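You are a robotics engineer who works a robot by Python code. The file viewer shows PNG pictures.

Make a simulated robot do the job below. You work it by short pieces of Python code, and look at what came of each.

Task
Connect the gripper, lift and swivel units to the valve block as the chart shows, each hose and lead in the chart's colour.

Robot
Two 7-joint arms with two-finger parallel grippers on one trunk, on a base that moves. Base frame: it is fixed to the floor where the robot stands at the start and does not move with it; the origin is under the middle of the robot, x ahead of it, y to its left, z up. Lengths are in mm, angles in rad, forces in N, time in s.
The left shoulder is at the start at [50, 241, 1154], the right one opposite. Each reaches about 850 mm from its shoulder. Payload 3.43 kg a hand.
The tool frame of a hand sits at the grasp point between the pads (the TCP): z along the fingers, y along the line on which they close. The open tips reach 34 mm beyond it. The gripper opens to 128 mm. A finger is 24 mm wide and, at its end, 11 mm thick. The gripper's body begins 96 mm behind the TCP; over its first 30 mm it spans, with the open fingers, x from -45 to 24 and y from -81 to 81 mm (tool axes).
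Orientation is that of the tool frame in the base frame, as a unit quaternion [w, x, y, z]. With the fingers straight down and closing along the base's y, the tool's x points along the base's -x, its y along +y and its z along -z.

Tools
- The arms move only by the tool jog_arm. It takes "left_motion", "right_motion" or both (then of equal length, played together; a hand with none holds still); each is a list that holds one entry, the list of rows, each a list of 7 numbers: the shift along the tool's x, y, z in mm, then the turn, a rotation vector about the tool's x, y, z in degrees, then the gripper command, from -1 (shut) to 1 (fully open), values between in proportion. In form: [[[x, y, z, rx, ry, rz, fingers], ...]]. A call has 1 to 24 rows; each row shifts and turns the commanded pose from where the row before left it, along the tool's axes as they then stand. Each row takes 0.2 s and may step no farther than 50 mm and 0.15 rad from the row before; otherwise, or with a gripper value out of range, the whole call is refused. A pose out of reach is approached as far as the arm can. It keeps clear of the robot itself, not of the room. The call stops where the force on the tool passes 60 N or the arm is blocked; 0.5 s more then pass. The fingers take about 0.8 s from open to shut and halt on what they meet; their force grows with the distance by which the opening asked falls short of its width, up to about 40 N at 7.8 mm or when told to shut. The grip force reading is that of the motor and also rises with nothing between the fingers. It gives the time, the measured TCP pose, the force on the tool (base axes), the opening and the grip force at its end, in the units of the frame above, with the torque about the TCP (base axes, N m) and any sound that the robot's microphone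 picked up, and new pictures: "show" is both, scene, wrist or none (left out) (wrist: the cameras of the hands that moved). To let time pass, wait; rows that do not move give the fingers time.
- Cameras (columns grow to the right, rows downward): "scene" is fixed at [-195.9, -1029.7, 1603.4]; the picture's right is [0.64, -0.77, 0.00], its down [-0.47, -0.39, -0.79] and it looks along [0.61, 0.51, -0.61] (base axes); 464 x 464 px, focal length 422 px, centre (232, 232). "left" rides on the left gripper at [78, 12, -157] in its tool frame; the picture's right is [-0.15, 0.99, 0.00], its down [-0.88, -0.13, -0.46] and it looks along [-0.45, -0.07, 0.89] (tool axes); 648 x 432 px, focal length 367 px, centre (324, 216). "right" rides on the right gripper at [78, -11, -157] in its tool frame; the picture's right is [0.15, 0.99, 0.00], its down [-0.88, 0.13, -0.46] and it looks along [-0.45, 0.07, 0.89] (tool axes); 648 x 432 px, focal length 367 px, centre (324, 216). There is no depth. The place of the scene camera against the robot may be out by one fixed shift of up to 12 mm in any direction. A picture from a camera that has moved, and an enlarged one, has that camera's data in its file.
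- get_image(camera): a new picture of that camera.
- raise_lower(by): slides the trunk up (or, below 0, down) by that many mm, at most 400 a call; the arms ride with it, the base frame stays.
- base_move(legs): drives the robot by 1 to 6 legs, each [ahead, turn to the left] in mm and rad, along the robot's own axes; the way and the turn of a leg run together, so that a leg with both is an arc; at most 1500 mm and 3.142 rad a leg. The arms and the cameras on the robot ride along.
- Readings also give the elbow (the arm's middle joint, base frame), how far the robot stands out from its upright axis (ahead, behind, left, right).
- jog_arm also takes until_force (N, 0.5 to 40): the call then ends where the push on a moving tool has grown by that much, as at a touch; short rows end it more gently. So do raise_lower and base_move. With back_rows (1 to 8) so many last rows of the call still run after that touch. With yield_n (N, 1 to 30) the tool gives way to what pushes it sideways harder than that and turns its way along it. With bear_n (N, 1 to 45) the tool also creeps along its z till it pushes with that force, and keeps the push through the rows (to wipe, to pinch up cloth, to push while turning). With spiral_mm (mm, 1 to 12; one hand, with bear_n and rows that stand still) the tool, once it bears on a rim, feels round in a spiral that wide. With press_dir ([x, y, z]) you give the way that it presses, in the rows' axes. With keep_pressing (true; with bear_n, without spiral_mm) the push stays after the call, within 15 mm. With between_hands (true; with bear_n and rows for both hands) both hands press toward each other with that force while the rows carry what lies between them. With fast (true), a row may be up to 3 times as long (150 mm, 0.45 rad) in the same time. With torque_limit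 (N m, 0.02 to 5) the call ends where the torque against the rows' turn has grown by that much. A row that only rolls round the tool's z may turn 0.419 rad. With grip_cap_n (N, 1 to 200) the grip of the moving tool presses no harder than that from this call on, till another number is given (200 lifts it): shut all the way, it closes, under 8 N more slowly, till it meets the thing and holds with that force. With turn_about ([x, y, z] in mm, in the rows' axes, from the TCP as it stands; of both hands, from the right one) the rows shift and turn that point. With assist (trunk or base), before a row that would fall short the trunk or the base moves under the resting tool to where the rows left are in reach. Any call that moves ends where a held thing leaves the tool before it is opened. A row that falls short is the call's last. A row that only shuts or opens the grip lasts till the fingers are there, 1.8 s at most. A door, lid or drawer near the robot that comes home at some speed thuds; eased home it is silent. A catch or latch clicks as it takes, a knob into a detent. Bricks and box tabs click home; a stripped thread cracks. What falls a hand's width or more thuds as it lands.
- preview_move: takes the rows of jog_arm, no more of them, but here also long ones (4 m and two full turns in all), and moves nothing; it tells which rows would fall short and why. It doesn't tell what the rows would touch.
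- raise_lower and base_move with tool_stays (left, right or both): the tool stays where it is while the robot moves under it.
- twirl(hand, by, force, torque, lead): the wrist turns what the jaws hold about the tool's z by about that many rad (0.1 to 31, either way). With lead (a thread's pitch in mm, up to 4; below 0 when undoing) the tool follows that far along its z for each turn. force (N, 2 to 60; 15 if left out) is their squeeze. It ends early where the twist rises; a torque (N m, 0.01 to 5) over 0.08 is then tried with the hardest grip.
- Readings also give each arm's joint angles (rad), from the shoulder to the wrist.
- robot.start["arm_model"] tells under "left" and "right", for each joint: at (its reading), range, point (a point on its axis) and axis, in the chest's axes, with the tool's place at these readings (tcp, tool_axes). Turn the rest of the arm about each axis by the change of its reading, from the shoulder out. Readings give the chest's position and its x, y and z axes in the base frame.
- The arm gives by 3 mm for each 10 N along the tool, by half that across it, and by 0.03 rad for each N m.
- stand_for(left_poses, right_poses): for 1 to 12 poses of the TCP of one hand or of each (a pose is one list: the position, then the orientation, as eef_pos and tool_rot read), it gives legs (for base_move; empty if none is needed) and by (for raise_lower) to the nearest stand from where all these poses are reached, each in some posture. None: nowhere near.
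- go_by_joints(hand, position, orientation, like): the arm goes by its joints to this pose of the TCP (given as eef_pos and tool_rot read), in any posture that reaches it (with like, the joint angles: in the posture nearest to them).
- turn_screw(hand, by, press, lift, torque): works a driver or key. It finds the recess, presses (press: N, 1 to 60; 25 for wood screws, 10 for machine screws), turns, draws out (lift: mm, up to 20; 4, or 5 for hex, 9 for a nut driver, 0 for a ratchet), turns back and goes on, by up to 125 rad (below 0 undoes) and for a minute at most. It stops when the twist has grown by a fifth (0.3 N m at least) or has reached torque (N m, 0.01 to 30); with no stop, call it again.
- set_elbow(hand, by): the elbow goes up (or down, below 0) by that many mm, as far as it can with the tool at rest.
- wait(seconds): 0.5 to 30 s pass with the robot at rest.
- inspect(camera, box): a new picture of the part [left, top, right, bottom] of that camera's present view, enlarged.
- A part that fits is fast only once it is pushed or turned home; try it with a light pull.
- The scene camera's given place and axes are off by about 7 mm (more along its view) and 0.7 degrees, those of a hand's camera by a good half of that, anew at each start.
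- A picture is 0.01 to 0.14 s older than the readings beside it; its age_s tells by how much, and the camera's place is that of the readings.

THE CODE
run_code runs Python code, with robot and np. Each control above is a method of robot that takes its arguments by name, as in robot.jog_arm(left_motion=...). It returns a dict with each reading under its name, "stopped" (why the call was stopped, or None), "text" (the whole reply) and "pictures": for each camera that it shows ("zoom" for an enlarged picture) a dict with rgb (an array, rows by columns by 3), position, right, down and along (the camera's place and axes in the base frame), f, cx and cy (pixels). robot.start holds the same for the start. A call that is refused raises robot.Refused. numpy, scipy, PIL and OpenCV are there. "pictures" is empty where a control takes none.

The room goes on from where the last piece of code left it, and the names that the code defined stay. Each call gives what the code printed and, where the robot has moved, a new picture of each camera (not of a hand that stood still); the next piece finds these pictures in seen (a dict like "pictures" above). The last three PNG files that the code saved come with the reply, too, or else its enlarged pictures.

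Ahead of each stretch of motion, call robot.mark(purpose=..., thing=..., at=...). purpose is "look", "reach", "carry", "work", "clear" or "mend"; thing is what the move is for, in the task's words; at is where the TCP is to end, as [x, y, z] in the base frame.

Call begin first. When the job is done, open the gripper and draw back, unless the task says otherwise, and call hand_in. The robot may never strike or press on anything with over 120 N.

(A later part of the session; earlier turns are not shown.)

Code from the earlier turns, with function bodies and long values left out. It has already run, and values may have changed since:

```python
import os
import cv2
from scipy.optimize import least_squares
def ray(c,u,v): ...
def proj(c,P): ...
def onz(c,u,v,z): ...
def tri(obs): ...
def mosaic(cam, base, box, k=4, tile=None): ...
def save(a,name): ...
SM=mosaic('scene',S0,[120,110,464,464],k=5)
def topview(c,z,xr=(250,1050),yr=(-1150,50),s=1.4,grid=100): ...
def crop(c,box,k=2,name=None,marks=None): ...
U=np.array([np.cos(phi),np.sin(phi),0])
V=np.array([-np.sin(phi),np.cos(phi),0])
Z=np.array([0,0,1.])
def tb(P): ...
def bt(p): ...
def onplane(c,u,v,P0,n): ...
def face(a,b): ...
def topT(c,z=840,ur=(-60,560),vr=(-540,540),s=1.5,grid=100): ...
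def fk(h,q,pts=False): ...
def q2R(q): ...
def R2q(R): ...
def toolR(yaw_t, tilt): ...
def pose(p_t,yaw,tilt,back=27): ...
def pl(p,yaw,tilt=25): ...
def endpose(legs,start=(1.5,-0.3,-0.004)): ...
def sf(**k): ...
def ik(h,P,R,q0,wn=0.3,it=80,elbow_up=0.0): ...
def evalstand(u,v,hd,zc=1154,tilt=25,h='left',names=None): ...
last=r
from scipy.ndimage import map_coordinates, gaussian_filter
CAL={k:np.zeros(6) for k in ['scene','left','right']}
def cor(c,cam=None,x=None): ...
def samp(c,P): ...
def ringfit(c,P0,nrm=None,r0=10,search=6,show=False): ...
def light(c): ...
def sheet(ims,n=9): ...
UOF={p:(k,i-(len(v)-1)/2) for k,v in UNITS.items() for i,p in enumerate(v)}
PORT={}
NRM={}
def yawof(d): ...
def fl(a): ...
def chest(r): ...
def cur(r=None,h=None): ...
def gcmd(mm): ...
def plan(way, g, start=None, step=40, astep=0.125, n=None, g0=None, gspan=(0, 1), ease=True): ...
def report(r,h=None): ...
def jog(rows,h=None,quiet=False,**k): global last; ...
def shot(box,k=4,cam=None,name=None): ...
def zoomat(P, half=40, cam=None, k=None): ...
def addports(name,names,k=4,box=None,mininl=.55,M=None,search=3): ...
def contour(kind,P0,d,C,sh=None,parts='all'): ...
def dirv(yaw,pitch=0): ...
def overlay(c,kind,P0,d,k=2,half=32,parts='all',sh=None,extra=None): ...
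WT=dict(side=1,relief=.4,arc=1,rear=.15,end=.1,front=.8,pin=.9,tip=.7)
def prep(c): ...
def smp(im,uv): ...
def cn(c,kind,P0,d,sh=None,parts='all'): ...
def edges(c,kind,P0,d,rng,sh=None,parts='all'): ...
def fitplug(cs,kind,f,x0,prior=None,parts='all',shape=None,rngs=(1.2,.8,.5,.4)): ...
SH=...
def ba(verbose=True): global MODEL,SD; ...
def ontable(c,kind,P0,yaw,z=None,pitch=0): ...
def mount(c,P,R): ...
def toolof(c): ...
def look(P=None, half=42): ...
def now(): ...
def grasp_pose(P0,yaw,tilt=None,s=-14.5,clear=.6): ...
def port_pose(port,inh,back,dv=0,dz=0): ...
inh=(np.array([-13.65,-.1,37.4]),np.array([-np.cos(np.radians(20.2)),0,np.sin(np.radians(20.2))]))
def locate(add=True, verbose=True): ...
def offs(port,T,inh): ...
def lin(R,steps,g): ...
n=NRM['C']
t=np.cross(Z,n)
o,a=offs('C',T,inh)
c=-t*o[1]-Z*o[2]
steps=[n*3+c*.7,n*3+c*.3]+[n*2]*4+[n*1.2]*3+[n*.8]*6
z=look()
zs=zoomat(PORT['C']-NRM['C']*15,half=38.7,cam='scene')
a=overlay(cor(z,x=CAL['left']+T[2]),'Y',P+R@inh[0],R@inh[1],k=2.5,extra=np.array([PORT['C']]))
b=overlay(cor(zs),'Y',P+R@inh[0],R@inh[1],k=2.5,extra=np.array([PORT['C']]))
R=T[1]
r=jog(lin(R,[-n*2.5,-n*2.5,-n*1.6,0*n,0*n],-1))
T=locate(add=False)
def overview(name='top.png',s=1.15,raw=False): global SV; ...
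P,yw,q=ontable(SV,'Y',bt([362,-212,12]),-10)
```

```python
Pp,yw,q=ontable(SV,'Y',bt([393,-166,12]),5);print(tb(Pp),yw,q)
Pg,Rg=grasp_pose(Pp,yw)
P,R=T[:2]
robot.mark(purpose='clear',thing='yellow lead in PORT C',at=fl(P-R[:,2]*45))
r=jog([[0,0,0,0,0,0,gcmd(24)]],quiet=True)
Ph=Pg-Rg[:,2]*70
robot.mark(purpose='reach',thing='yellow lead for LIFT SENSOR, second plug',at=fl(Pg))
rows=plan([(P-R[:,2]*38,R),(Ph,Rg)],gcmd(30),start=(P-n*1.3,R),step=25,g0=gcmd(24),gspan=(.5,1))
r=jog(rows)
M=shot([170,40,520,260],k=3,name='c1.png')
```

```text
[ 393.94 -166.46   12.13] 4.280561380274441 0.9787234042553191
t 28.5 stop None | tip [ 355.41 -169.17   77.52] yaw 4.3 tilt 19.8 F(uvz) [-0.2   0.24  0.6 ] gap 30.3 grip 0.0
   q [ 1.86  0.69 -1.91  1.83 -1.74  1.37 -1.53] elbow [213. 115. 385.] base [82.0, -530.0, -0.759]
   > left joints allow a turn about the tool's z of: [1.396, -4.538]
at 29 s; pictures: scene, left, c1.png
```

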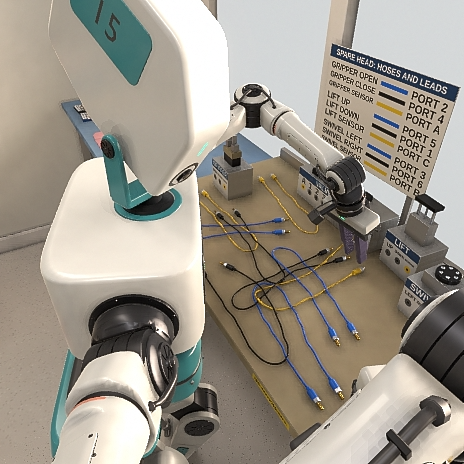

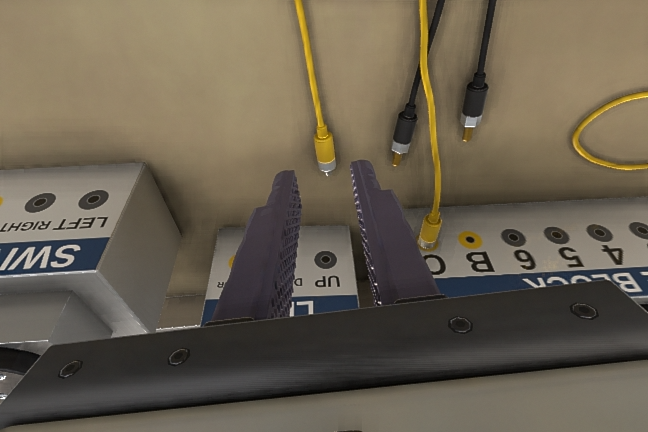

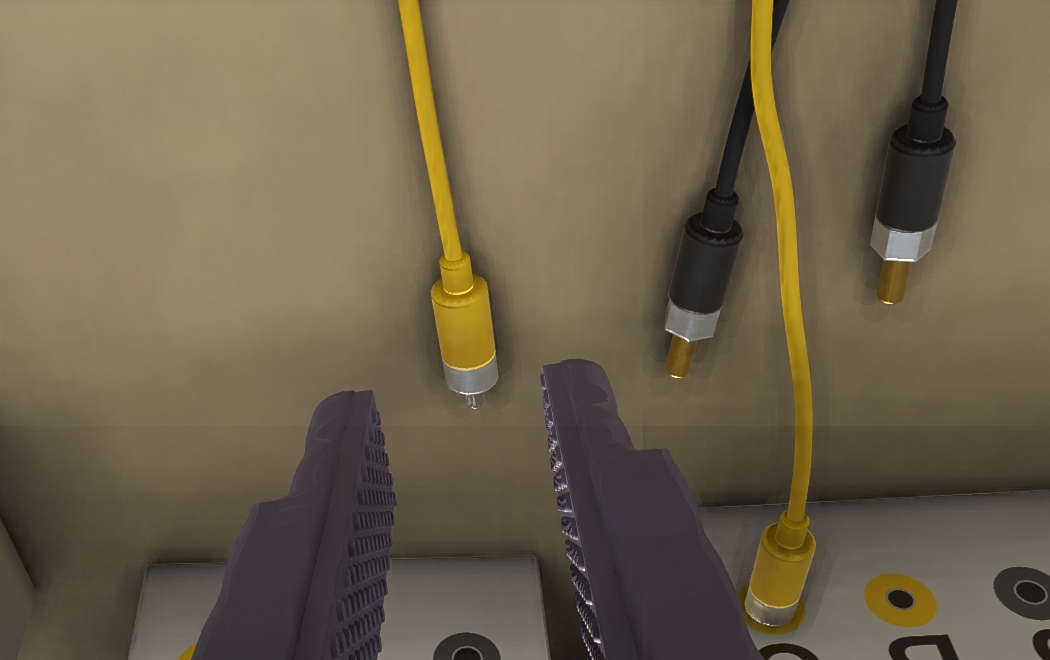

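```python
def colmask(im,col):
    h=cv2.cvtColor(im,cv2.COLOR_RGB2HSV).astype(int)
    if col=='Y': return (h[...,0]>17)&(h[...,0]<30)&(h[...,1]>170)
    if col=='B': return (h[...,0]>100)&(h[...,0]<116)&(h[...,1]>150)
    return (h[...,2]<60)
def cable3d(c,pix,col,zr=(0,70)):
    m=colmask(SV['rgb'],col).astype(np.float32);out=[]
    for u,v in pix:
        zs=MODEL[33]-6.75+np.arange(*zr,.5);P=np.array([onz(c,u,v,z) for z in zs]);uv=proj(SV,P)
        s=map_coordinates(m,[uv[:,1]-.5,uv[:,0]-.5],order=1)>.5
        runs=np.split(np.arange(len(zs)),np.where(np.diff(s))[0]+1)
        print((u,v),[(tb(P[r].mean(0))-[0,0,MODEL[33]-6.75-833]).round(0).tolist() for r in runs if s[r[0]]])
overview();cM=cor(M)
cable3d(cM,[(762,10),(765,100),(782,180),(788,250),(795,330),(803,420),(800,490)],'Y')
for k,kind,p,yaw in [('Y3b','Y',[394,-166],4),('K2b','H',[385,-113],-8),('K2a','H',[367,-63],0)]:
    Pp,yw,q=ontable(SV,kind,bt([*p,12]),yaw);P2,y2,q2=ontable(cM,kind,Pp,yw);print(k,tb(Pp),yw,q,tb(P2),y2,q2)
```

```text
(762, 10) [[310.0, -104.0, 3.0], [307.0, -106.0, 9.0]]
(765, 100) [[326.0, -102.0, 8.0], [323.0, -104.0, 14.0]]
(782, 180) [[342.0, -98.0, 13.0], [338.0, -100.0, 20.0]]
(788, 250) [[353.0, -97.0, 23.0], [332.0, -109.0, 55.0], [327.0, -111.0, 62.0]]
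(795, 330) [[374.0, -93.0, 24.0], [369.0, -95.0, 30.0]]
(803, 420) []
(800, 490) []
Y3b [ 394.04 -166.47   12.13] 4.084982685116541 0.9893617021276596 [ 394.63 -167.35   12.13] 3.4256418575985985 0.9893617021276596
K2b [ 382.27 -111.49   12.13] -4.871283308881778 0.9883720930232558 [ 383.15 -113.12   12.13] -7.7471044190114995 0.8837209302325582
K2a [363.92 -64.62  12.13] 3.040563763468047 0.9883720930232558 [365.51 -64.85  12.13] 2.639327088453335 0.9767441860465116
at 29 s; pictures: top.png
```

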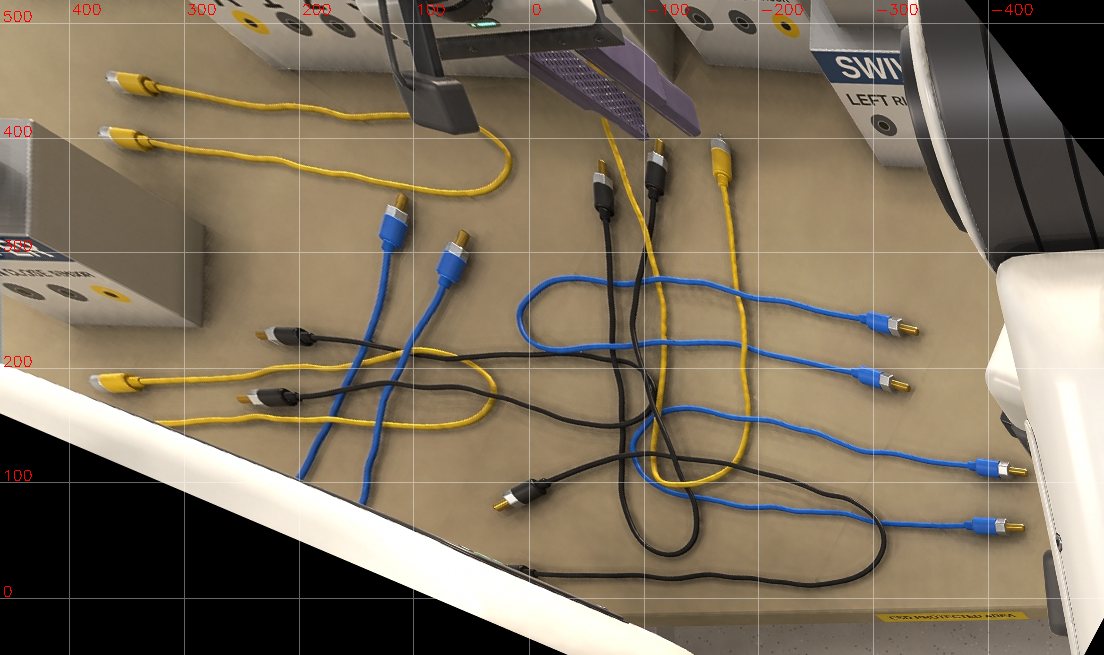

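```python
def hidden(A,C,T,gap,m=.5):
    P,R=T[:2];a=(A-P)@R;c=(np.asarray(C)-P)@R;d=c-a;h=np.zeros(len(A),bool)
    for sg in (1,-1):
        for lo,hi in [([-12-m,gap/2+.3,-96],[12+m,gap/2+11+m,34+m]),([-12-m,gap/2+.3,-96],[12+m,gap/2+18,3])]:
            aa=a*[1,sg,1];dd=d*[1,sg,1];t1=(np.array(lo)-aa)/dd;t2=(np.array(hi)-aa)/dd
            tn=np.minimum(t1,t2).max(1);tf=np.maximum(t1,t2).min(1);h|=(tn<tf)&(tf>0.002)
    return h
def inh_of(x):
    # x: along, height over the rear corner, pitch, y
    a=np.radians(x[2]);d=np.array([-np.cos(a),0,np.sin(a)]);up=np.array([-np.sin(a),0,-np.cos(a)])
    return np.array([12,x[3],34])+d*x[0]+up*x[1],d
def x_of(inh):
    p,d=inh;a=np.arctan2(d[2],-d[0]);up=np.array([-np.sin(a),0,-np.cos(a)]);w=p-[12,0,34]
    return np.array([w@d,w@up,np.degrees(a),p[1]])
def fit_inhand(kind,views,x0,sig,rngs=(1.2,.7,.45)):
    # views: (camera, T, weight)
    x=np.array(x0,float);gap=last['left_finger_gap']
    def pd(x,T): p,d=inh_of(x);return T[0]+T[1]@p,T[1]@d
    # coarse search along the axis in the first view
    c,T,_=views[0];best=(-1,)
    for ds in np.arange(-4,4.01,.4):
        y=x+[ds,0,0,0];uv,n,L=cn(c,kind,*pd(y,T));w=np.array([WT[l]*(l!='side') for l in L]);im=prep(c)
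        s=(np.minimum(np.linalg.norm(smp(im,uv+n*2.5)-smp(im,uv-n*2.5),axis=1),40)*w).sum()
        if s>best[0]: best=(s,y)
    x=best[1]
    for rng in rngs:
        E=[]
        for c,T,wt in views:
            q,w,sc=edges(c,kind,*pd(x,T),rng);A,_,L=contour(kind,*pd(x,T),c['position'])
            w=w*~hidden(A,c['position'],T,gap)*wt
            if c['cam']=='left': w=w*(L!='side')
            else: w=w*np.where(L=='relief',2.5,1)
            E.append((q,w,sc))
        def res(x):
            out=[]
            for (c,T,_),(q,w,sc) in zip(views,E):
                uv,nn,L=cn(c,kind,*pd(x,T));out+=list(((uv-q)*nn).sum(1)*w/sc/.25)
            return np.r_[np.sign(out)*np.sqrt(np.log1p(np.square(out))),(x-x0)/sig]
        o=least_squares(res,x);x=o.x
    return x
def avgpose(T=None):
    # the tool's pose: by the rings if they are seen, else the mean of the readings
    P,R=now();P2,R2=cur();c,Rb=chest(last);P3=c+Rb@fk('left',last['left_joint angles'])[0]
    return (P*2+P2+P3)/4,R
def pose_now(add=False):
    b=robot.get_image(camera='left')['pictures']['left'];b['cam']='left';cb=cor(b)
    n=sum(1 for p in UOF if (PORT[p]-cb['position'])@cb['along']>50 and 12<proj(cb,PORT[p])[0]<636 and 10<proj(cb,PORT[p])[1]<335-proj(cb,PORT[p])[0]*.1)
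    if n>=2:
        T=locate(add=add)
        if np.any(T[2]!=0): return T
    P,R=avgpose();A=np.stack([b['right'],b['down'],b['along']],1)
    return P,R,np.r_[A.T@(P-toolof(b)[0]),0,0,0]
def wz(T,P=None,half=42):
    return cor(look(P,half),x=CAL['left']+T[2])
def measure_plug(kind,P0,yaw,show=True):
    global T
    T=pose_now(add=True);c=wz(T,P0-dirv(yaw)*12,half=40);Pp,yw,q=ontable(c,kind,P0,yaw)
    print('plug',tb(Pp),'yaw %.1f q %.2f'%(yw,q))
    if show: save(overlay(c,kind,Pp,dirv(yw),k=1.5,half=36),'c2.png')
    return Pp,yw,q
def grip(kind,Pp,yw,way=None,gap=30,tilt=None,clear=.3,s=-15.):
    global T,inh,XH,KIND
    Pg,Rg=grasp_pose(Pp,yw,tilt,s=s,clear=clear);KIND=kind
    rows=plan((way or [(Pg-Rg[:,2]*25,Rg)])+[(Pg,Rg)],gcmd(gap),start=T[:2],step=22,g0=gcmd(last['left_finger_gap']),gspan=(0,.4))
    jog(rows+[[0,0,0,0,0,0,gcmd(gap)],[0,0,0,0,0,0,-1]])
    T=pose_now();c=wz(T);P,R=T[:2];d=np.cross(R[:,1],Z);d/=np.linalg.norm(d);d*=np.sign(d@dirv(yw))
    Pp2=Pp-R[:,1]*((Pp-P)@R[:,1]+.1);x0=x_of((R.T@(Pp2-P),R.T@d))
    XH=fit_inhand(kind,[(c,T,1)],x0,[4,.4,.7,.3]);inh=inh_of(XH);print('in hand: expected',x0,'fit',XH,inh[0])
    save(overlay(c,kind,P+R@inh[0],R@inh[1],k=1.5),'c2.png')
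def check(port,scene=True):
    global T,inh,XH
    T=pose_now(add=True);P,R=T[:2];c=wz(T);vs=[(c,T,1)]
    cs=cor(zoomat(P+R@inh[0]-R@inh[1]*10,half=38.7,cam='scene'))
    if scene: vs.append((cs,T,.8))
    x=fit_inhand(KIND,vs,XH,[3,.5,1.,.3]);print('in hand before',XH,'now',x);XH=x;inh=inh_of(x)
    print('offset',*offs(port,T,inh))
    save(np.hstack([overlay(k,KIND,P+R@inh[0],R@inh[1],k=2,extra=np.array([PORT[port]])) for k in (c,cs)]),'c1.png')
def carry(port,way,back=None,step=24):
    back=back or SH[KIND]['sp']+9
    Pt,Rt=port_pose(port,inh,back)
    jog(plan(way+[(Pt,Rt)],-1,start=T[:2],step=step))
print(x_of(inh))
Pp,yw,q=measure_plug('Y',bt([394.3,-167,12]),4)
assert q>.85
grip('Y',Pp,yw)
```

```text
[25.25  5.67 20.2  -0.1 ]
rings ['4', '5', '6', 'B', 'L_up', 'S_left', 'S_right'] corr [ 0.28 -0.47 -0.53] [ 0.03  0.05 -0.01] rms px 0.16000000000000003
plug [ 393.71 -166.74   12.13] yaw 3.5 q 0.97
t 30.7 stop None | tip [ 378.05 -168.63   10.34] yaw 3.7 tilt 19.9 F(uvz) [ 0.54 -0.    2.8 ] gap 12.4 grip 40.2
   q [ 1.74  0.65 -1.98  1.73 -1.85  1.24 -1.54] elbow [223. 106. 356.] base [82.0, -530.0, -0.759]
   > left joints allow a turn about the tool's z of: [1.396, -4.712]
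in hand: expected [26.93  5.37 20.03 -0.1 ] fit [26.76  5.41 19.44 -0.05] [-15.03  -0.05  37.81]
at 32 s; pictures: scene, left, c2.png
```

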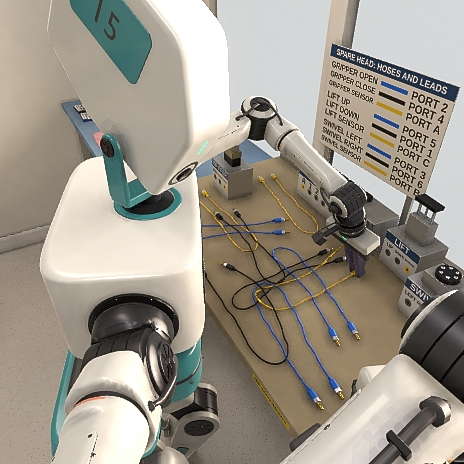

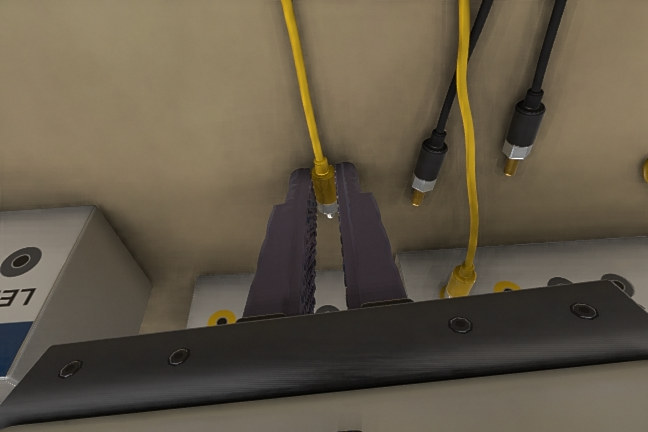

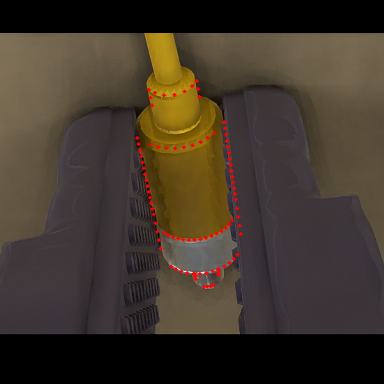

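```python
SMc=cor(SM);ZT=MODEL[33]-6.75
for nme,port,off,(u,v) in [('S disc top','S_right',45,(1644,812)),('S block front top L','S_right',12,(1521,803)),('S block front top R','S_right',12,(1662,913)),('S top L','S_right',0,(1437,836)),('L plate FL','L_down',25,(1478,430)),('L plate FR','L_down',25,(1577,497)),('G jaw','G_close',45,(573,128)),('G jaw2','G_close',45,(551,108))]:
    p=onplane(SMc,u,v,PORT[port]+NRM[port]*off,NRM[port]);print(nme,tb(p)[:2],round(p[2]-ZT,1))
P,R=T[:2]
robot.mark(purpose='carry',thing='yellow lead to LIFT SENSOR',at=fl(port_pose('L_sens',inh,0)[0]))
Pt,Rt=port_pose('L_sens',inh,18)
carry('L_sens',[(P+Z*28+U*2,R),(Pt-NRM['L_sens']*16+Z*8+V*6,Rt)])
check('L_sens')
```

```text
S disc top [ 423.68 -363.27] 144.5
S block front top L [ 391.72 -329.29] 135.6
S block front top R [ 389.42 -403.49] 136.7
S top L [ 380.48 -304.5 ] 100.2
L plate FL [ 492.29 -184.73] 214.0
L plate FR [ 487.3  -246.88] 214.9
G jaw [285.28 334.64] 199.6
G jaw2 [286.21 365.22] 200.3
t 34.0 stop None | tip [ 429.4  -246.82   42.73] yaw -4.6 tilt 19.4 F(uvz) [ 0.1   0.58 -0.1 ] gap 12.4 grip 40.2
   q [ 1.72  0.43 -1.89  1.34 -1.71  1.24 -1.88] elbow [229.  34. 356.] base [82.0, -530.0, -0.759]
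   > left joints allow a turn about the tool's z of: [1.047, -4.887]
rings ['C', 'L_up', 'L_down', 'S_left', 'S_right', 'S_sens'] corr [ 1.   -0.69  1.29] [0.03 0.04 0.01] rms px 0.24
in hand before [26.76  5.41 19.44 -0.05] now [26.34  5.5  18.39  0.  ]
offset [-18.28  -0.73  -0.92] [-0.01  1.07]
at 34 s; pictures: scene, left, c1.png
```

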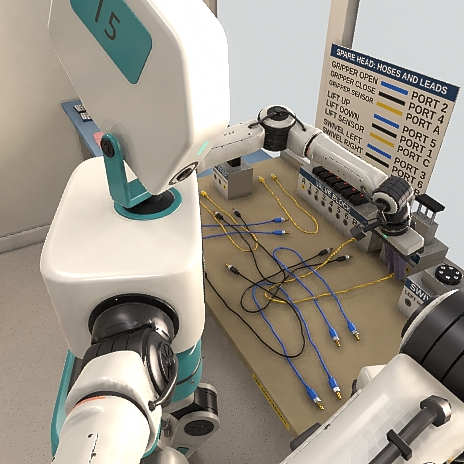

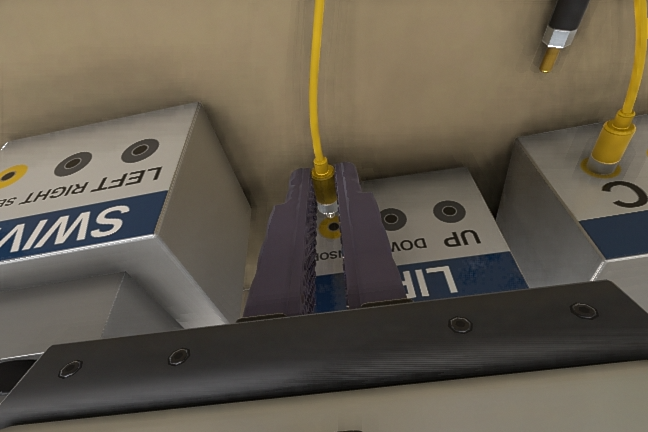

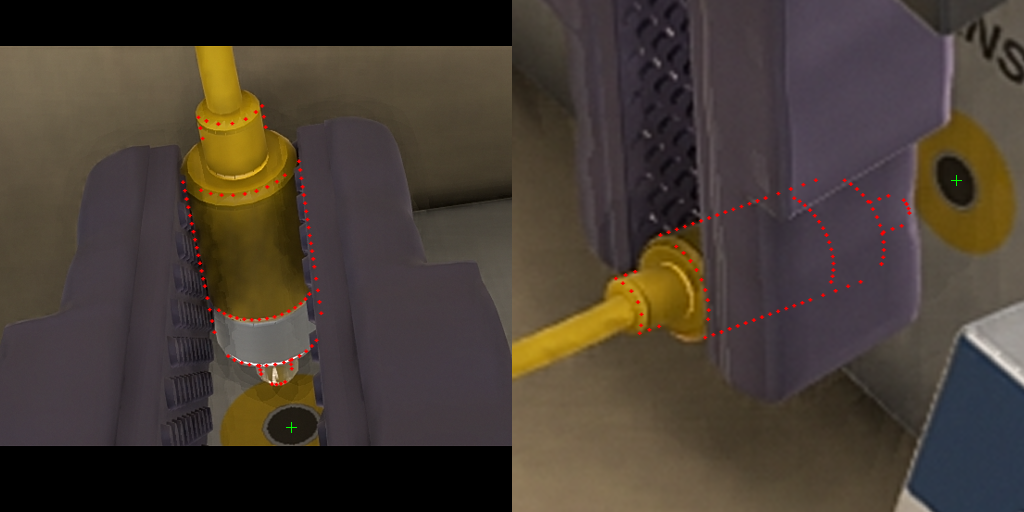

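```python
def insert(port,what,over=4.5,uf=16,pull=True):
    global T,SEATED
    n=NRM[port];t=np.cross(Z,n);R=T[1];sp=SH[KIND]['sp']
    o,a=offs(port,T,inh);ot=offs(port,T,(inh[0]+inh[1]*sp*.5,inh[1]))[0]
    c=-t*ot[1]-Z*ot[2];gap=-o[0]-sp
    robot.mark(purpose='work',thing='push '+what+' home',at=fl(port_pose(port,inh,0)[0]))
    a1=max(gap-3,0);steps=[n*a1*.55+c*.75,n*a1*.45+c*.25];rest=-o[0]-a1+over
    k=int(np.ceil((rest-6)/2.4));steps+=[n*(rest-6)/k]*k+[n*1.5,n*1.3,n*1.2,n*1.,n*1.]
    r=jog(lin(R,steps,-1),until_force=uf)
    T=pose_now();o2,a2=offs(port,T,inh);F=np.array(r['left_force'])@n;print('pushed: offset',o2,a2,'F',round(F,1))
    SEATED='snap' in r['text'] or 'click' in r['text']
    if SEATED and pull and o2[0]>-1.6: pulltest(port,what,F)
    else: SEATED=False
def pulltest(port,what,F):
    global T,SEATED,PULL
    n=NRM[port];o2,_=offs(port,T,inh)
    robot.mark(purpose='work',thing='check '+what+' with a light pull',at=fl(port_pose(port,inh,1)[0]))
    b=(-F+4)/1.95
    r=jog(lin(T[1],[-n*b*.4,-n*b*.35,-n*b*.25,0*n,0*n],-1),quiet=True)
    T=pose_now();o3,_=offs(port,T,inh);PULL=np.array(r['left_force'])@n
    SEATED=bool(PULL>1.8 and o3[0]>o2[0]-.8);print('pulled: offset',o3,'F',round(PULL,1),'holds' if SEATED else 'NOT HOLDING', [l for l in r['text'].split('\n') if 'heard' in l])
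XH[2]=19.6;inh=inh_of(XH+[0,.45,0,0]);print(offs('L_sens',T,inh))
insert('L_sens','yellow lead in LIFT SENSOR')
overview()
```

```text
(array([-18.16,  -0.73,  -1.03]), array([-0.  , -0.14]))
t 36.6 stop None | tip [ 445.73 -245.81   45.02] yaw -4.8 tilt 18.8 F(uvz) [-9.71 -0.17  1.3 ] gap 12.3 grip 40.2
   q [ 1.7   0.4  -1.87  1.24 -1.68  1.24 -1.97] elbow [233.  25. 353.] base [82.0, -530.0, -0.759]
   > left joints allow a turn about the tool's z of: [1.047, -5.061]
   > heard: snap
rings ['C', 'L_up', 'L_down', 'S_left', 'S_right'] corr [ 1.15 -0.74 -0.06] [ 0.03 -0.   -0.01] rms px 0.36800000000000005
pushed: offset [-0.83 -0.04  0.56] [-0.1  -0.71] F -9.7
rings ['C', 'L_up', 'L_down', 'S_left', 'S_right'] corr [-0.25 -0.69  0.45] [ 0.05  0.04 -0.03] rms px 0.40800000000000003
pulled: offset [-0.84  0.1   0.56] F 2.8 holds []
at 38 s; pictures: scene, left, top.png
```

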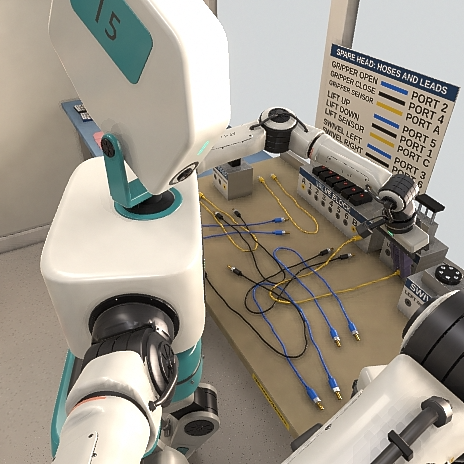

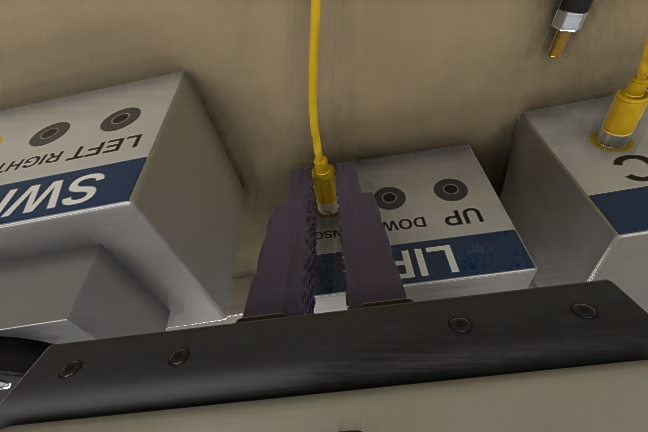

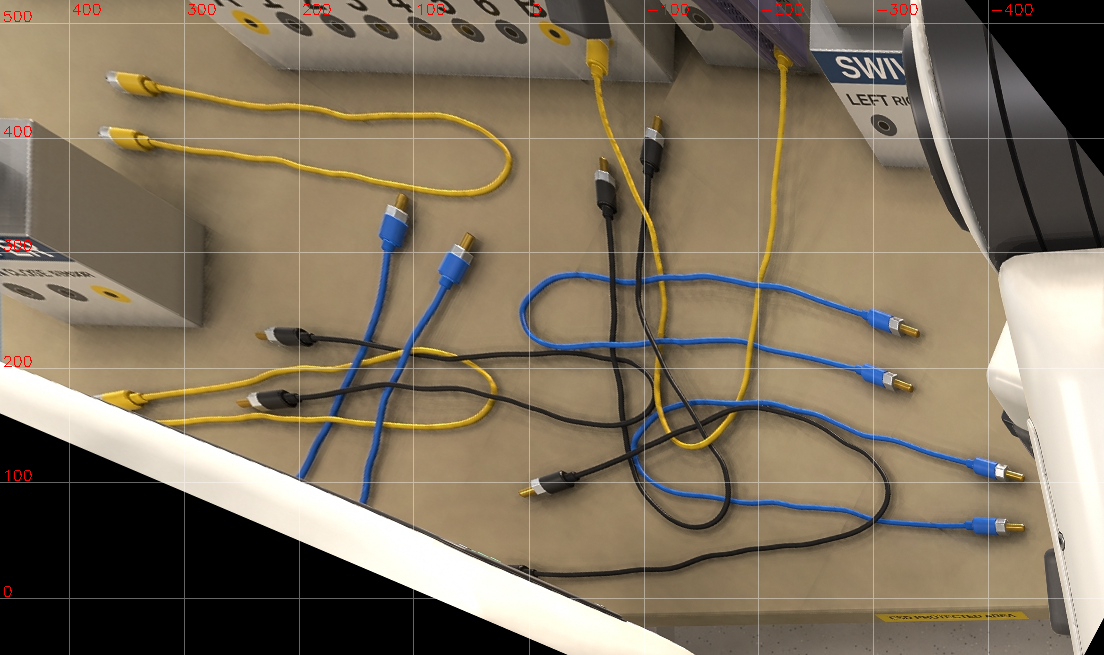

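```python
def release(port,what,gap=24):
    P,R=T[:2]
    robot.mark(purpose='clear',thing=what,at=fl(P-R[:,2]*45))
    jog([[0,0,0,0,0,0,gcmd(gap)]],quiet=True)
    return (P-NRM[port]*max(PULL,0)/2,R),(P-R[:,2]*40,R)
def hover(Pp,yw,what,start,way,h=70,gap=30,tilt=None,step=28,shift=0*Z):
    Pg,Rg=grasp_pose(Pp,yw,tilt)
    robot.mark(purpose='reach',thing=what,at=fl(Pg))
    rows=plan(way+[(Pg-Rg[:,2]*h+shift,Rg)],gcmd(gap),start=start,step=step,g0=gcmd(last['left_finger_gap']),gspan=(.4,1))
    for i in range(0,1):
        if len(rows)<=24:
            pv=robot.preview_move(left_motion=[rows])['text']
            assert pv.startswith('every row'),pv
    jog(rows)
Pp,yw,q=ontable(SV,'H',bt([403,-109,12]),-8);print(tb(Pp),yw,q)
st,up=release('L_sens','yellow lead in LIFT SENSOR')
hover(Pp,yw,'black hose for SWIVEL RIGHT - PORT 6, first plug',st,[up],h=62,gap=22,shift=-V*10)
Pp,yw,q=measure_plug('H',Pp,yw,show=False)
M=shot([200,40,500,260],k=3,name='c1.png');overview('c3.png');os.remove('c3.png')
cM=cor(M,x=CAL['left']+T[2])
```

```text
[ 402.96 -108.57   12.13] -7.332617875130818 1.0
t 41.5 stop None | tip [ 367.17 -113.9    69.48] yaw -7.3 tilt 19.1 F(uvz) [ 0.65  0.26 -0.7 ] gap 22.2 grip 0.0
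   q [ 1.84  0.92 -1.9   1.91 -1.77  1.31 -1.86] elbow [193. 184. 368.] base [82.0, -530.0, -0.759]
   > left joints allow a turn about the tool's z of: [1.047, -4.887]
rings ['3', '4', '5', '6', 'B', 'L_sens', 'S_left'] corr [0.53 0.72 1.23] [-0.06  0.05 -0.04] rms px 0.168
plug [ 403.71 -109.61   12.13] yaw -9.7 q 0.93
at 42 s; pictures: scene, left, c1.png
```

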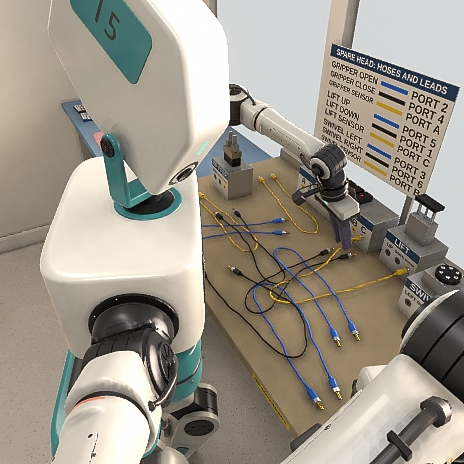

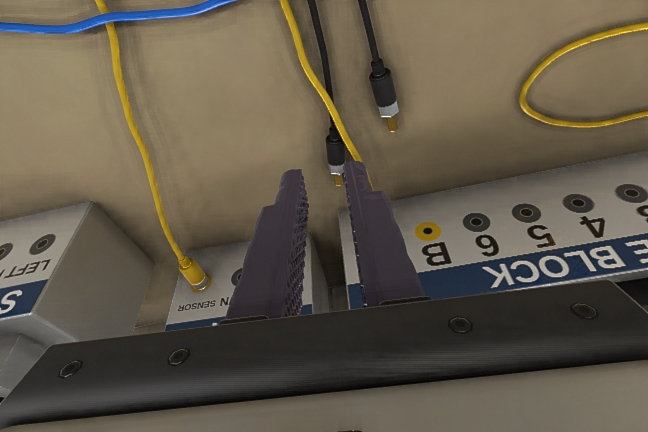

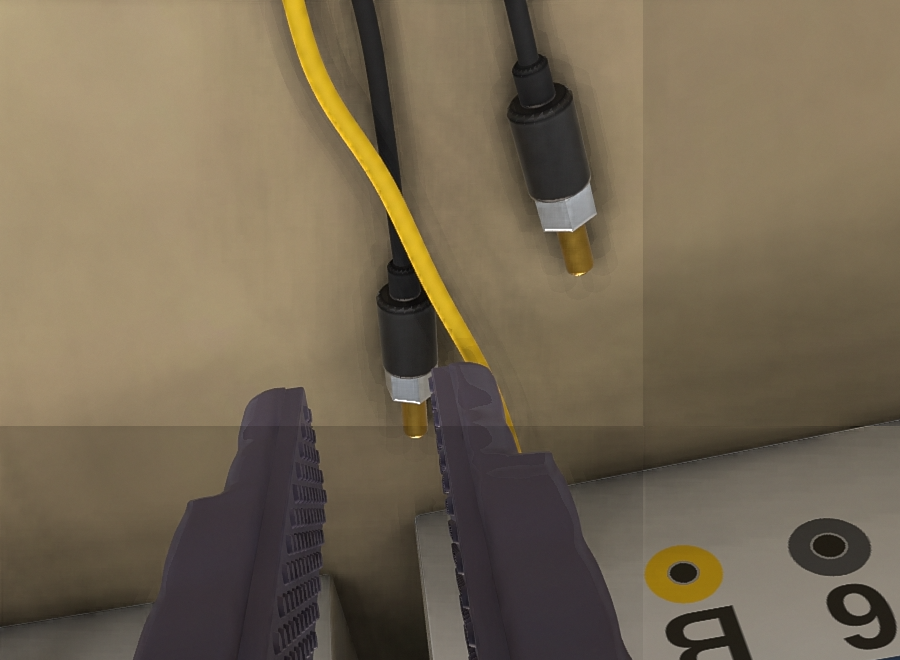

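```python
for (u,v) in [(330,100),(375,170),(400,215),(440,305),(470,352),(500,405),(518,450)]:
    print((u,v),[tb(onz(cM,u,v,ZT+h))[:2].round(0).tolist() for h in (10,20,30,38)])
cable3d(cM,[(330,100),(375,170),(400,215),(440,305),(470,352)],'Y')
print(tb(PORT['C']-NRM['C']*36), tb(T[0]+T[1]@[0,0,34]))
```

```text
(330, 100) [[326.0, -108.0], [322.0, -107.0], [317.0, -106.0], [313.0, -105.0]]
(375, 170) [[343.0, -104.0], [338.0, -103.0], [332.0, -102.0], [328.0, -101.0]]
(400, 215) [[355.0, -101.0], [349.0, -100.0], [343.0, -100.0], [338.0, -99.0]]
(440, 305) [[380.0, -98.0], [372.0, -97.0], [365.0, -97.0], [360.0, -96.0]]
(470, 352) [[395.0, -94.0], [387.0, -93.0], [379.0, -93.0], [373.0, -93.0]]
(500, 405) [[413.0, -90.0], [404.0, -90.0], [396.0, -89.0], [389.0, -89.0]]
(518, 450) [[430.0, -88.0], [420.0, -88.0], [411.0, -88.0], [403.0, -88.0]]
(330, 100) [[326.0, -108.0, 11.0], [324.0, -108.0, 16.0], [323.0, -108.0, 17.0]]
(375, 170) [[341.0, -103.0, 13.0], [339.0, -103.0, 17.0]]
(400, 215) [[349.0, -100.0, 20.0]]
(440, 305) [[367.0, -97.0, 28.0]]
(470, 352) [[379.0, -93.0, 31.0]]
[418.77 -88.85  45.61] [ 367.12 -112.85   68.96]
at 42 s; pictures: none, as the robot has not moved
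```

```python
yw=-8.6;Pp=bt([403.4,-109.3,12.13]);Pg,Rg=grasp_pose(Pp,yw,s=-14.7,clear=.6)
zt_=Rg[:,2];yt=Rg[:,1]
way=[(Pg-zt_*40-yt*12.5,Rg),(Pg-zt_*17.5-yt*12.5,Rg),(Pg-zt_*17-yt*1,Rg),(Pg-zt_*9,Rg)]
def grip(kind,Pp,yw,way=None,gap=30,tilt=None,clear=.6,s=-14.7,step=22,n=None):
    global T,inh,XH,KIND
    Pg,Rg=grasp_pose(Pp,yw,tilt,s=s,clear=clear);KIND=kind
    rows=plan((way or [(Pg-Rg[:,2]*25,Rg)])+[(Pg,Rg)],gcmd(gap),start=T[:2],step=step,g0=gcmd(last['left_finger_gap']),gspan=(0,.4),n=n)
    r=jog(rows+[[0,0,0,0,0,0,gcmd(gap)],[0,0,0,0,0,0,-1]])
    T=pose_now();c=wz(T);P,R=T[:2];d=np.cross(R[:,1],Z);d/=np.linalg.norm(d);d*=np.sign(d@dirv(yw))
    Pp2=Pp-R[:,1]*((Pp-P)@R[:,1]+.1);x0=x_of((R.T@(Pp2-P),R.T@d))
    XH=fit_inhand(kind,[(c,T,1)],x0,[4,.3,.25,.3]);inh=inh_of(XH);print('in hand: expected',x0,'fit',XH,inh[0])
    save(overlay(c,kind,P+R@inh[0],R@inh[1],k=1.5),'c2.png')
def check(port,scene=True):
    global T,inh,XH
    T=pose_now(add=True);P,R=T[:2];c=wz(T);vs=[(c,T,1)]
    cs=cor(zoomat(P+R@inh[0]-R@inh[1]*10,half=38.7,cam='scene'))
    if scene: vs.append((cs,T,.8))
    x=fit_inhand(KIND,vs,XH,[3,.4,.25,.3]);print('in hand before',XH,'now',x);XH=x;inh=inh_of(x)
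    print('offset',*offs(port,T,inh))
    save(np.hstack([overlay(k,KIND,P+R@inh[0],R@inh[1],k=2,extra=np.array([PORT[port]])) for k in (c,cs)]),'c1.png')
grip('H',Pp,yw,way=way,gap=22,step=8)
```

```text
t 44.9 stop None | tip [ 388.45 -107.35   13.34] yaw -8.4 tilt 20.4 F(uvz) [-0.42  1.34  7.7 ] gap 12.2 grip 39.8
   q [ 1.73  0.9  -1.96  1.84 -1.89  1.17 -1.88] elbow [194. 176. 348.] base [82.0, -530.0, -0.759]
   > left joints allow a turn about the tool's z of: [1.047, -5.061]
rings ['4', '5', '6', 'B'] corr [ 1.31 -0.74  1.23] [ 0.03 -0.01 -0.03] rms px 0.272
in hand: expected [25.91  2.57 20.36 -0.1 ] fit [21.68  2.55 20.37 -0.11] [-9.21 -0.11 39.16]
at 45 s; pictures: scene, left, c2.png
```

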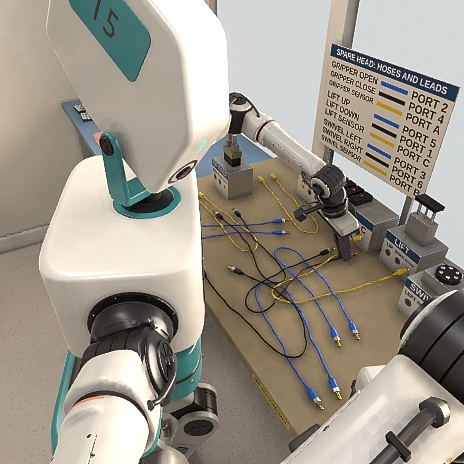

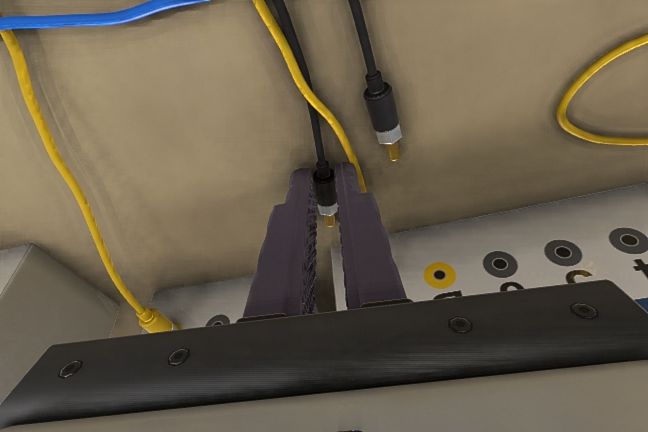

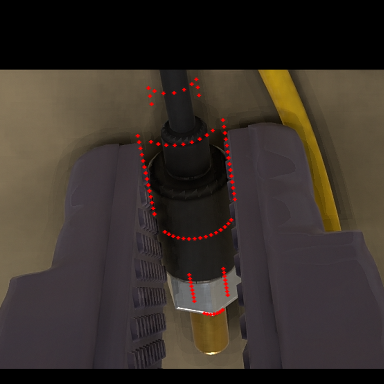

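```python
P,R=T[:2];c=wz(T,half=60)
cs=cor(zoomat(P+R@[0,0,25],half=38.7,cam='scene'))
save(cv2.resize(c['rgb'],None,fx=1.6,fy=1.6,interpolation=cv2.INTER_CUBIC),'c1.png')
Pc=bt([403.4,-109.3,12.13])
save(overlay(cs,'H',Pc,dirv(-8.5),k=2.4,half=45),'c2.png')
print(tb(P+R@[0,0,34]),last['left_force'],last['left_moment'])
```

```text
[ 388.98 -106.62   13.73] [0.1, 1.4, 7.7] [0.17, -0.06, 0.01]
at 45 s; pictures: c1.png, c2.png
```

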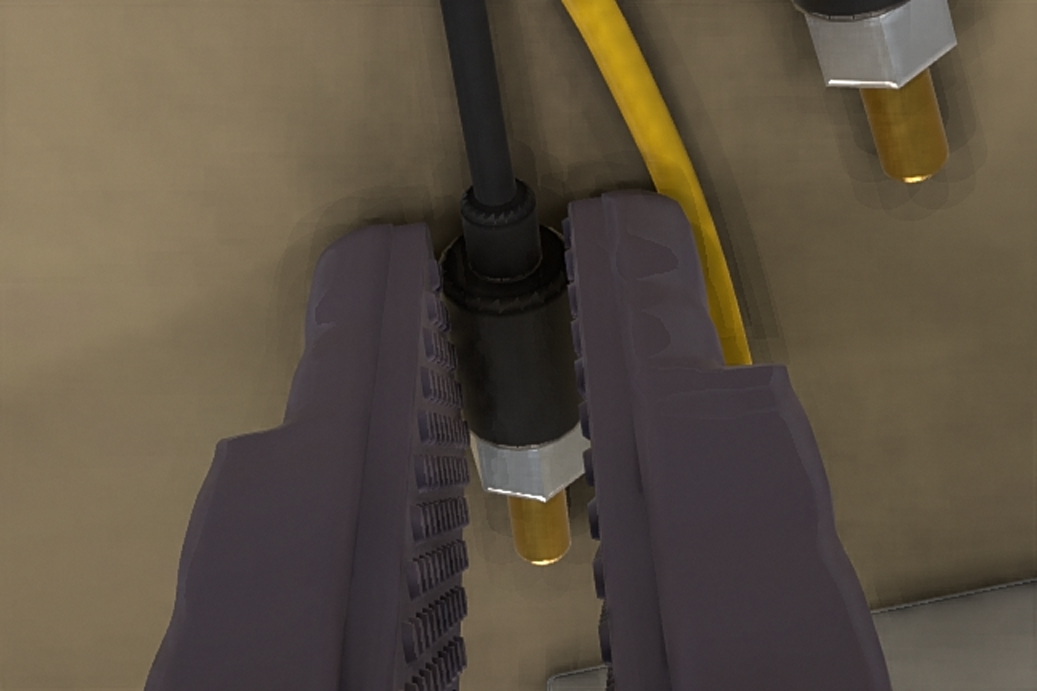

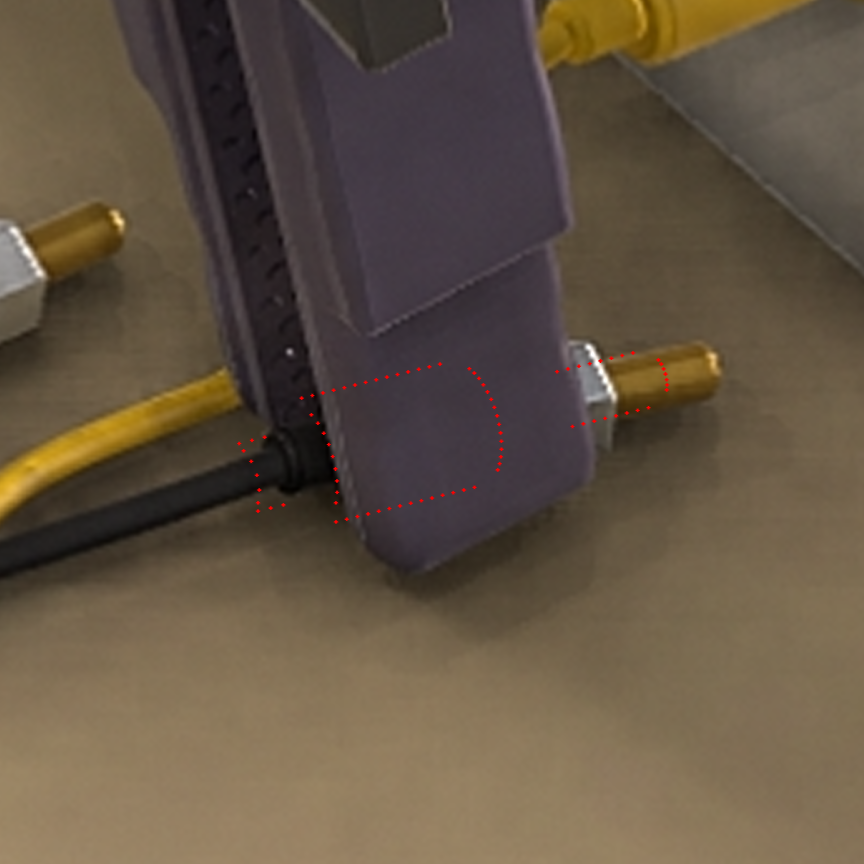

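```python
P,R=T[:2];y=R[:,1]
robot.mark(purpose='mend',thing='black hose plug, gripped too short beside the yellow cable',at=fl(P-y*20))
# the command stands about 3 mm under the hand
rows=lin(R,[Z*5-y*1,Z*1.5-y*6,-y*8,-y*5-Z*1.5,-Z*1.8],-1)+[[0,0,0,0,0,0,gcmd(21)]]
r=jog(rows)
Pp,yw,q=measure_plug('H',Pc+dirv(-8.5)*6-y*20,-8.5)
```

```text
t 46.7 stop None | tip [ 385.64 -127.82   14.91] yaw -9.0 tilt 20.3 F(uvz) [-0.17  0.15  0.1 ] gap 21.2 grip 0.1
   q [ 1.72  0.85 -1.95  1.82 -1.89  1.18 -1.85] elbow [203. 163. 349.] base [82.0, -530.0, -0.759]
   > left joints allow a turn about the tool's z of: [1.222, -4.887]
rings ['5', '6', 'B'] corr [ 0.54  0.37 -0.42] [-0.02  0.04 -0.  ] rms px 0.21600000000000003
plug [ 404.68 -131.41   12.13] yaw -15.8 q 0.64
at 47 s; pictures: scene, left, c2.png
```

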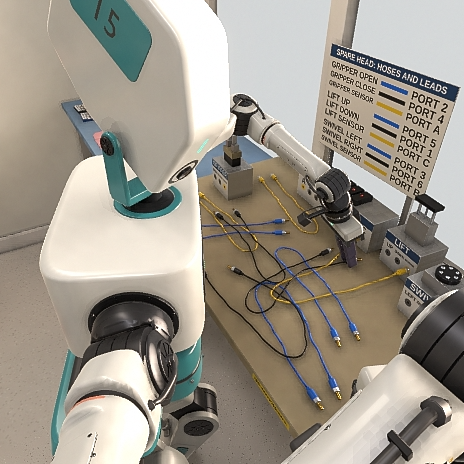

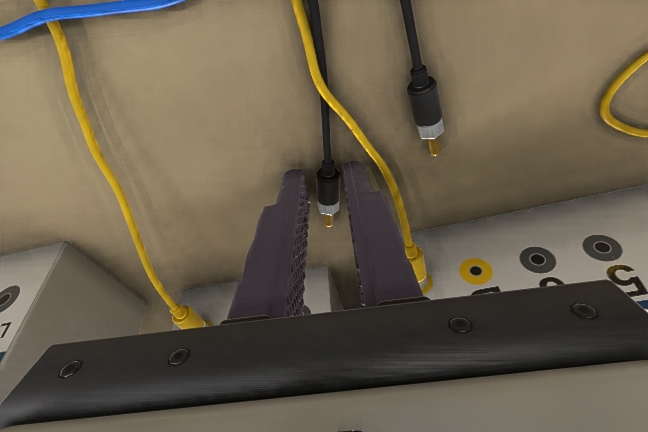

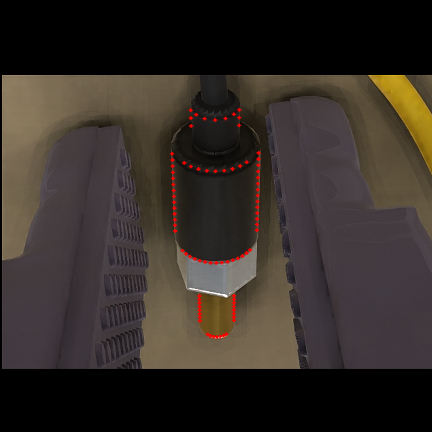

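```python
def fit_inhand(kind,views,x0,sig,rngs=(1.0,.7,.45),span=9):
    x=np.array(x0,float);gap=last['left_finger_gap']
    def pd(x,T): p,d=inh_of(x);return T[0]+T[1]@p,T[1]@d
    c,T,_=views[0];best=(-1e9,);im=prep(c)
    for ds in np.arange(-span,span+.01,.3):
        y=x+[ds,0,0,0];uv,n,L=cn(c,kind,*pd(y,T));w=np.array([WT[l]*(l!='side') for l in L])
        s=(np.minimum(np.linalg.norm(smp(im,uv+n*2.5)-smp(im,uv-n*2.5),axis=1),40)*w).sum()
        # the collar must be grey
        P0,d=pd(y,T);e1=c['position']-P0;e1-=d*(e1@d);e1/=np.linalg.norm(e1)
        px=smp(im,proj(c,np.array([P0+d*s_+e1*6.2 for s_ in np.linspace(-7,-1,7)])))
        s+=60*np.sum(((px.max(1)-px.min(1))<.22*px.max(1))&(px.max(1)>60))
        if s>best[0]: best=(s,y)
    x=best[1]
    for rng in rngs:
        E=[]
        for c,T,wt in views:
            q,w,sc=edges(c,kind,*pd(x,T),rng);A,_,L=contour(kind,*pd(x,T),c['position'])
            w=w*~hidden(A,c['position'],T,gap)*wt
            if c['cam']=='left': w=w*(L!='side')
            else: w=w*np.where(L=='relief',2.5,1)
            E.append((q,w,sc))
        def res(x):
            out=[]
            for (c,T,_),(q,w,sc) in zip(views,E):
                uv,nn,L=cn(c,kind,*pd(x,T));out+=list(((uv-q)*nn).sum(1)*w/sc/.25)
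            return np.r_[np.sign(out)*np.sqrt(np.log1p(np.square(out))),(x-x0)/sig]
        o=least_squares(res,x);x=o.x
    return x
Pg,Rg=grasp_pose(Pp,-14.5,s=-14.7,clear=.8)
robot.mark(purpose='mend',thing='black hose plug, new grip',at=fl(Pg))
grip('H',Pp,-14.5,way=[((T[0]+Pg)/2+Z*1,Rg)],gap=21,step=4,clear=.8)
```

```text
t 48.7 stop None | tip [ 390.79 -126.35   11.37] yaw -14.2 tilt 20.1 F(uvz) [-1.02  0.14  1.6 ] gap 12.5 grip 39.8
   q [ 1.71  0.87 -1.94  1.8  -1.87  1.13 -1.98] elbow [202. 167. 348.] base [82.0, -530.0, -0.759]
   > left joints allow a turn about the tool's z of: [1.047, -5.061]
rings ['5', '6', 'B', 'C', 'S_left'] corr [ 0.14 -0.29  0.01] [0.02 0.01 0.06] rms px 0.256
in hand: expected [25.25  5.48 20.03 -0.1 ] fit [25.    5.46 20.11  0.2 ] [-13.36   0.2   37.47]
at 49 s; pictures: scene, left, c2.png
```

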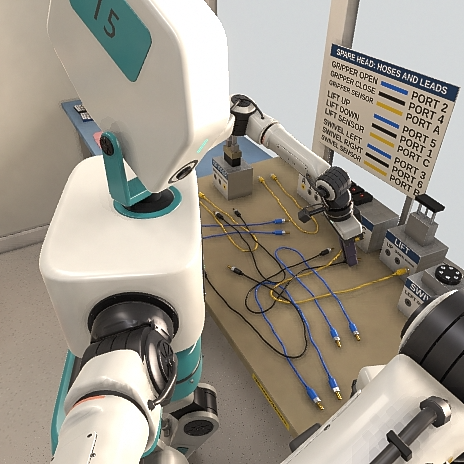

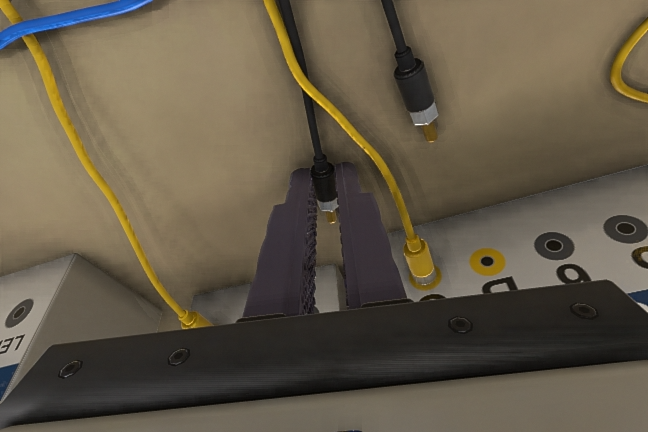

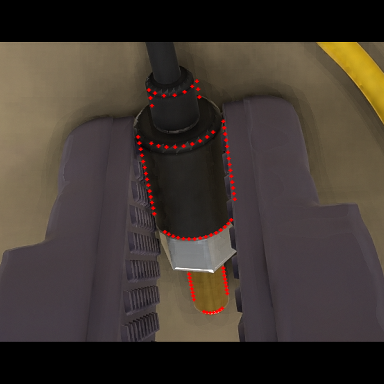

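```python
P,R=T[:2]
robot.mark(purpose='carry',thing='black hose to LIFT DOWN',at=fl(port_pose('L_down',inh,0)[0]))
Pt,Rt=port_pose('L_down',inh,24)
carry('L_down',[(P+Z*24-V*14,R),(Pt-NRM['L_down']*14+Z*5+V*12,Rt)])
check('L_down')
```

```text
t 50.6 stop None | tip [ 426.78 -208.75   45.58] yaw -4.6 tilt 20.1 F(uvz) [-1.38 -0.87 -0.1 ] gap 12.5 grip 39.6
   q [ 1.75  0.55 -1.9   1.48 -1.74  1.23 -1.87] elbow [227.  73. 358.] base [82.0, -530.0, -0.759]
   > left joints allow a turn about the tool's z of: [1.047, -4.887]
rings ['B', 'C', 'L_up', 'S_left', 'S_right'] corr [ 0.59 -0.5   1.07] [ 0.03 -0.02 -0.03] rms px 0.23199999999999998
in hand before [25.    5.46 20.11  0.2 ] now [25.21  5.58 20.01 -0.04]
offset [-23.53  -0.5    0.49] [-0.18  0.19]
at 55 s; pictures: scene, left, c1.png
```

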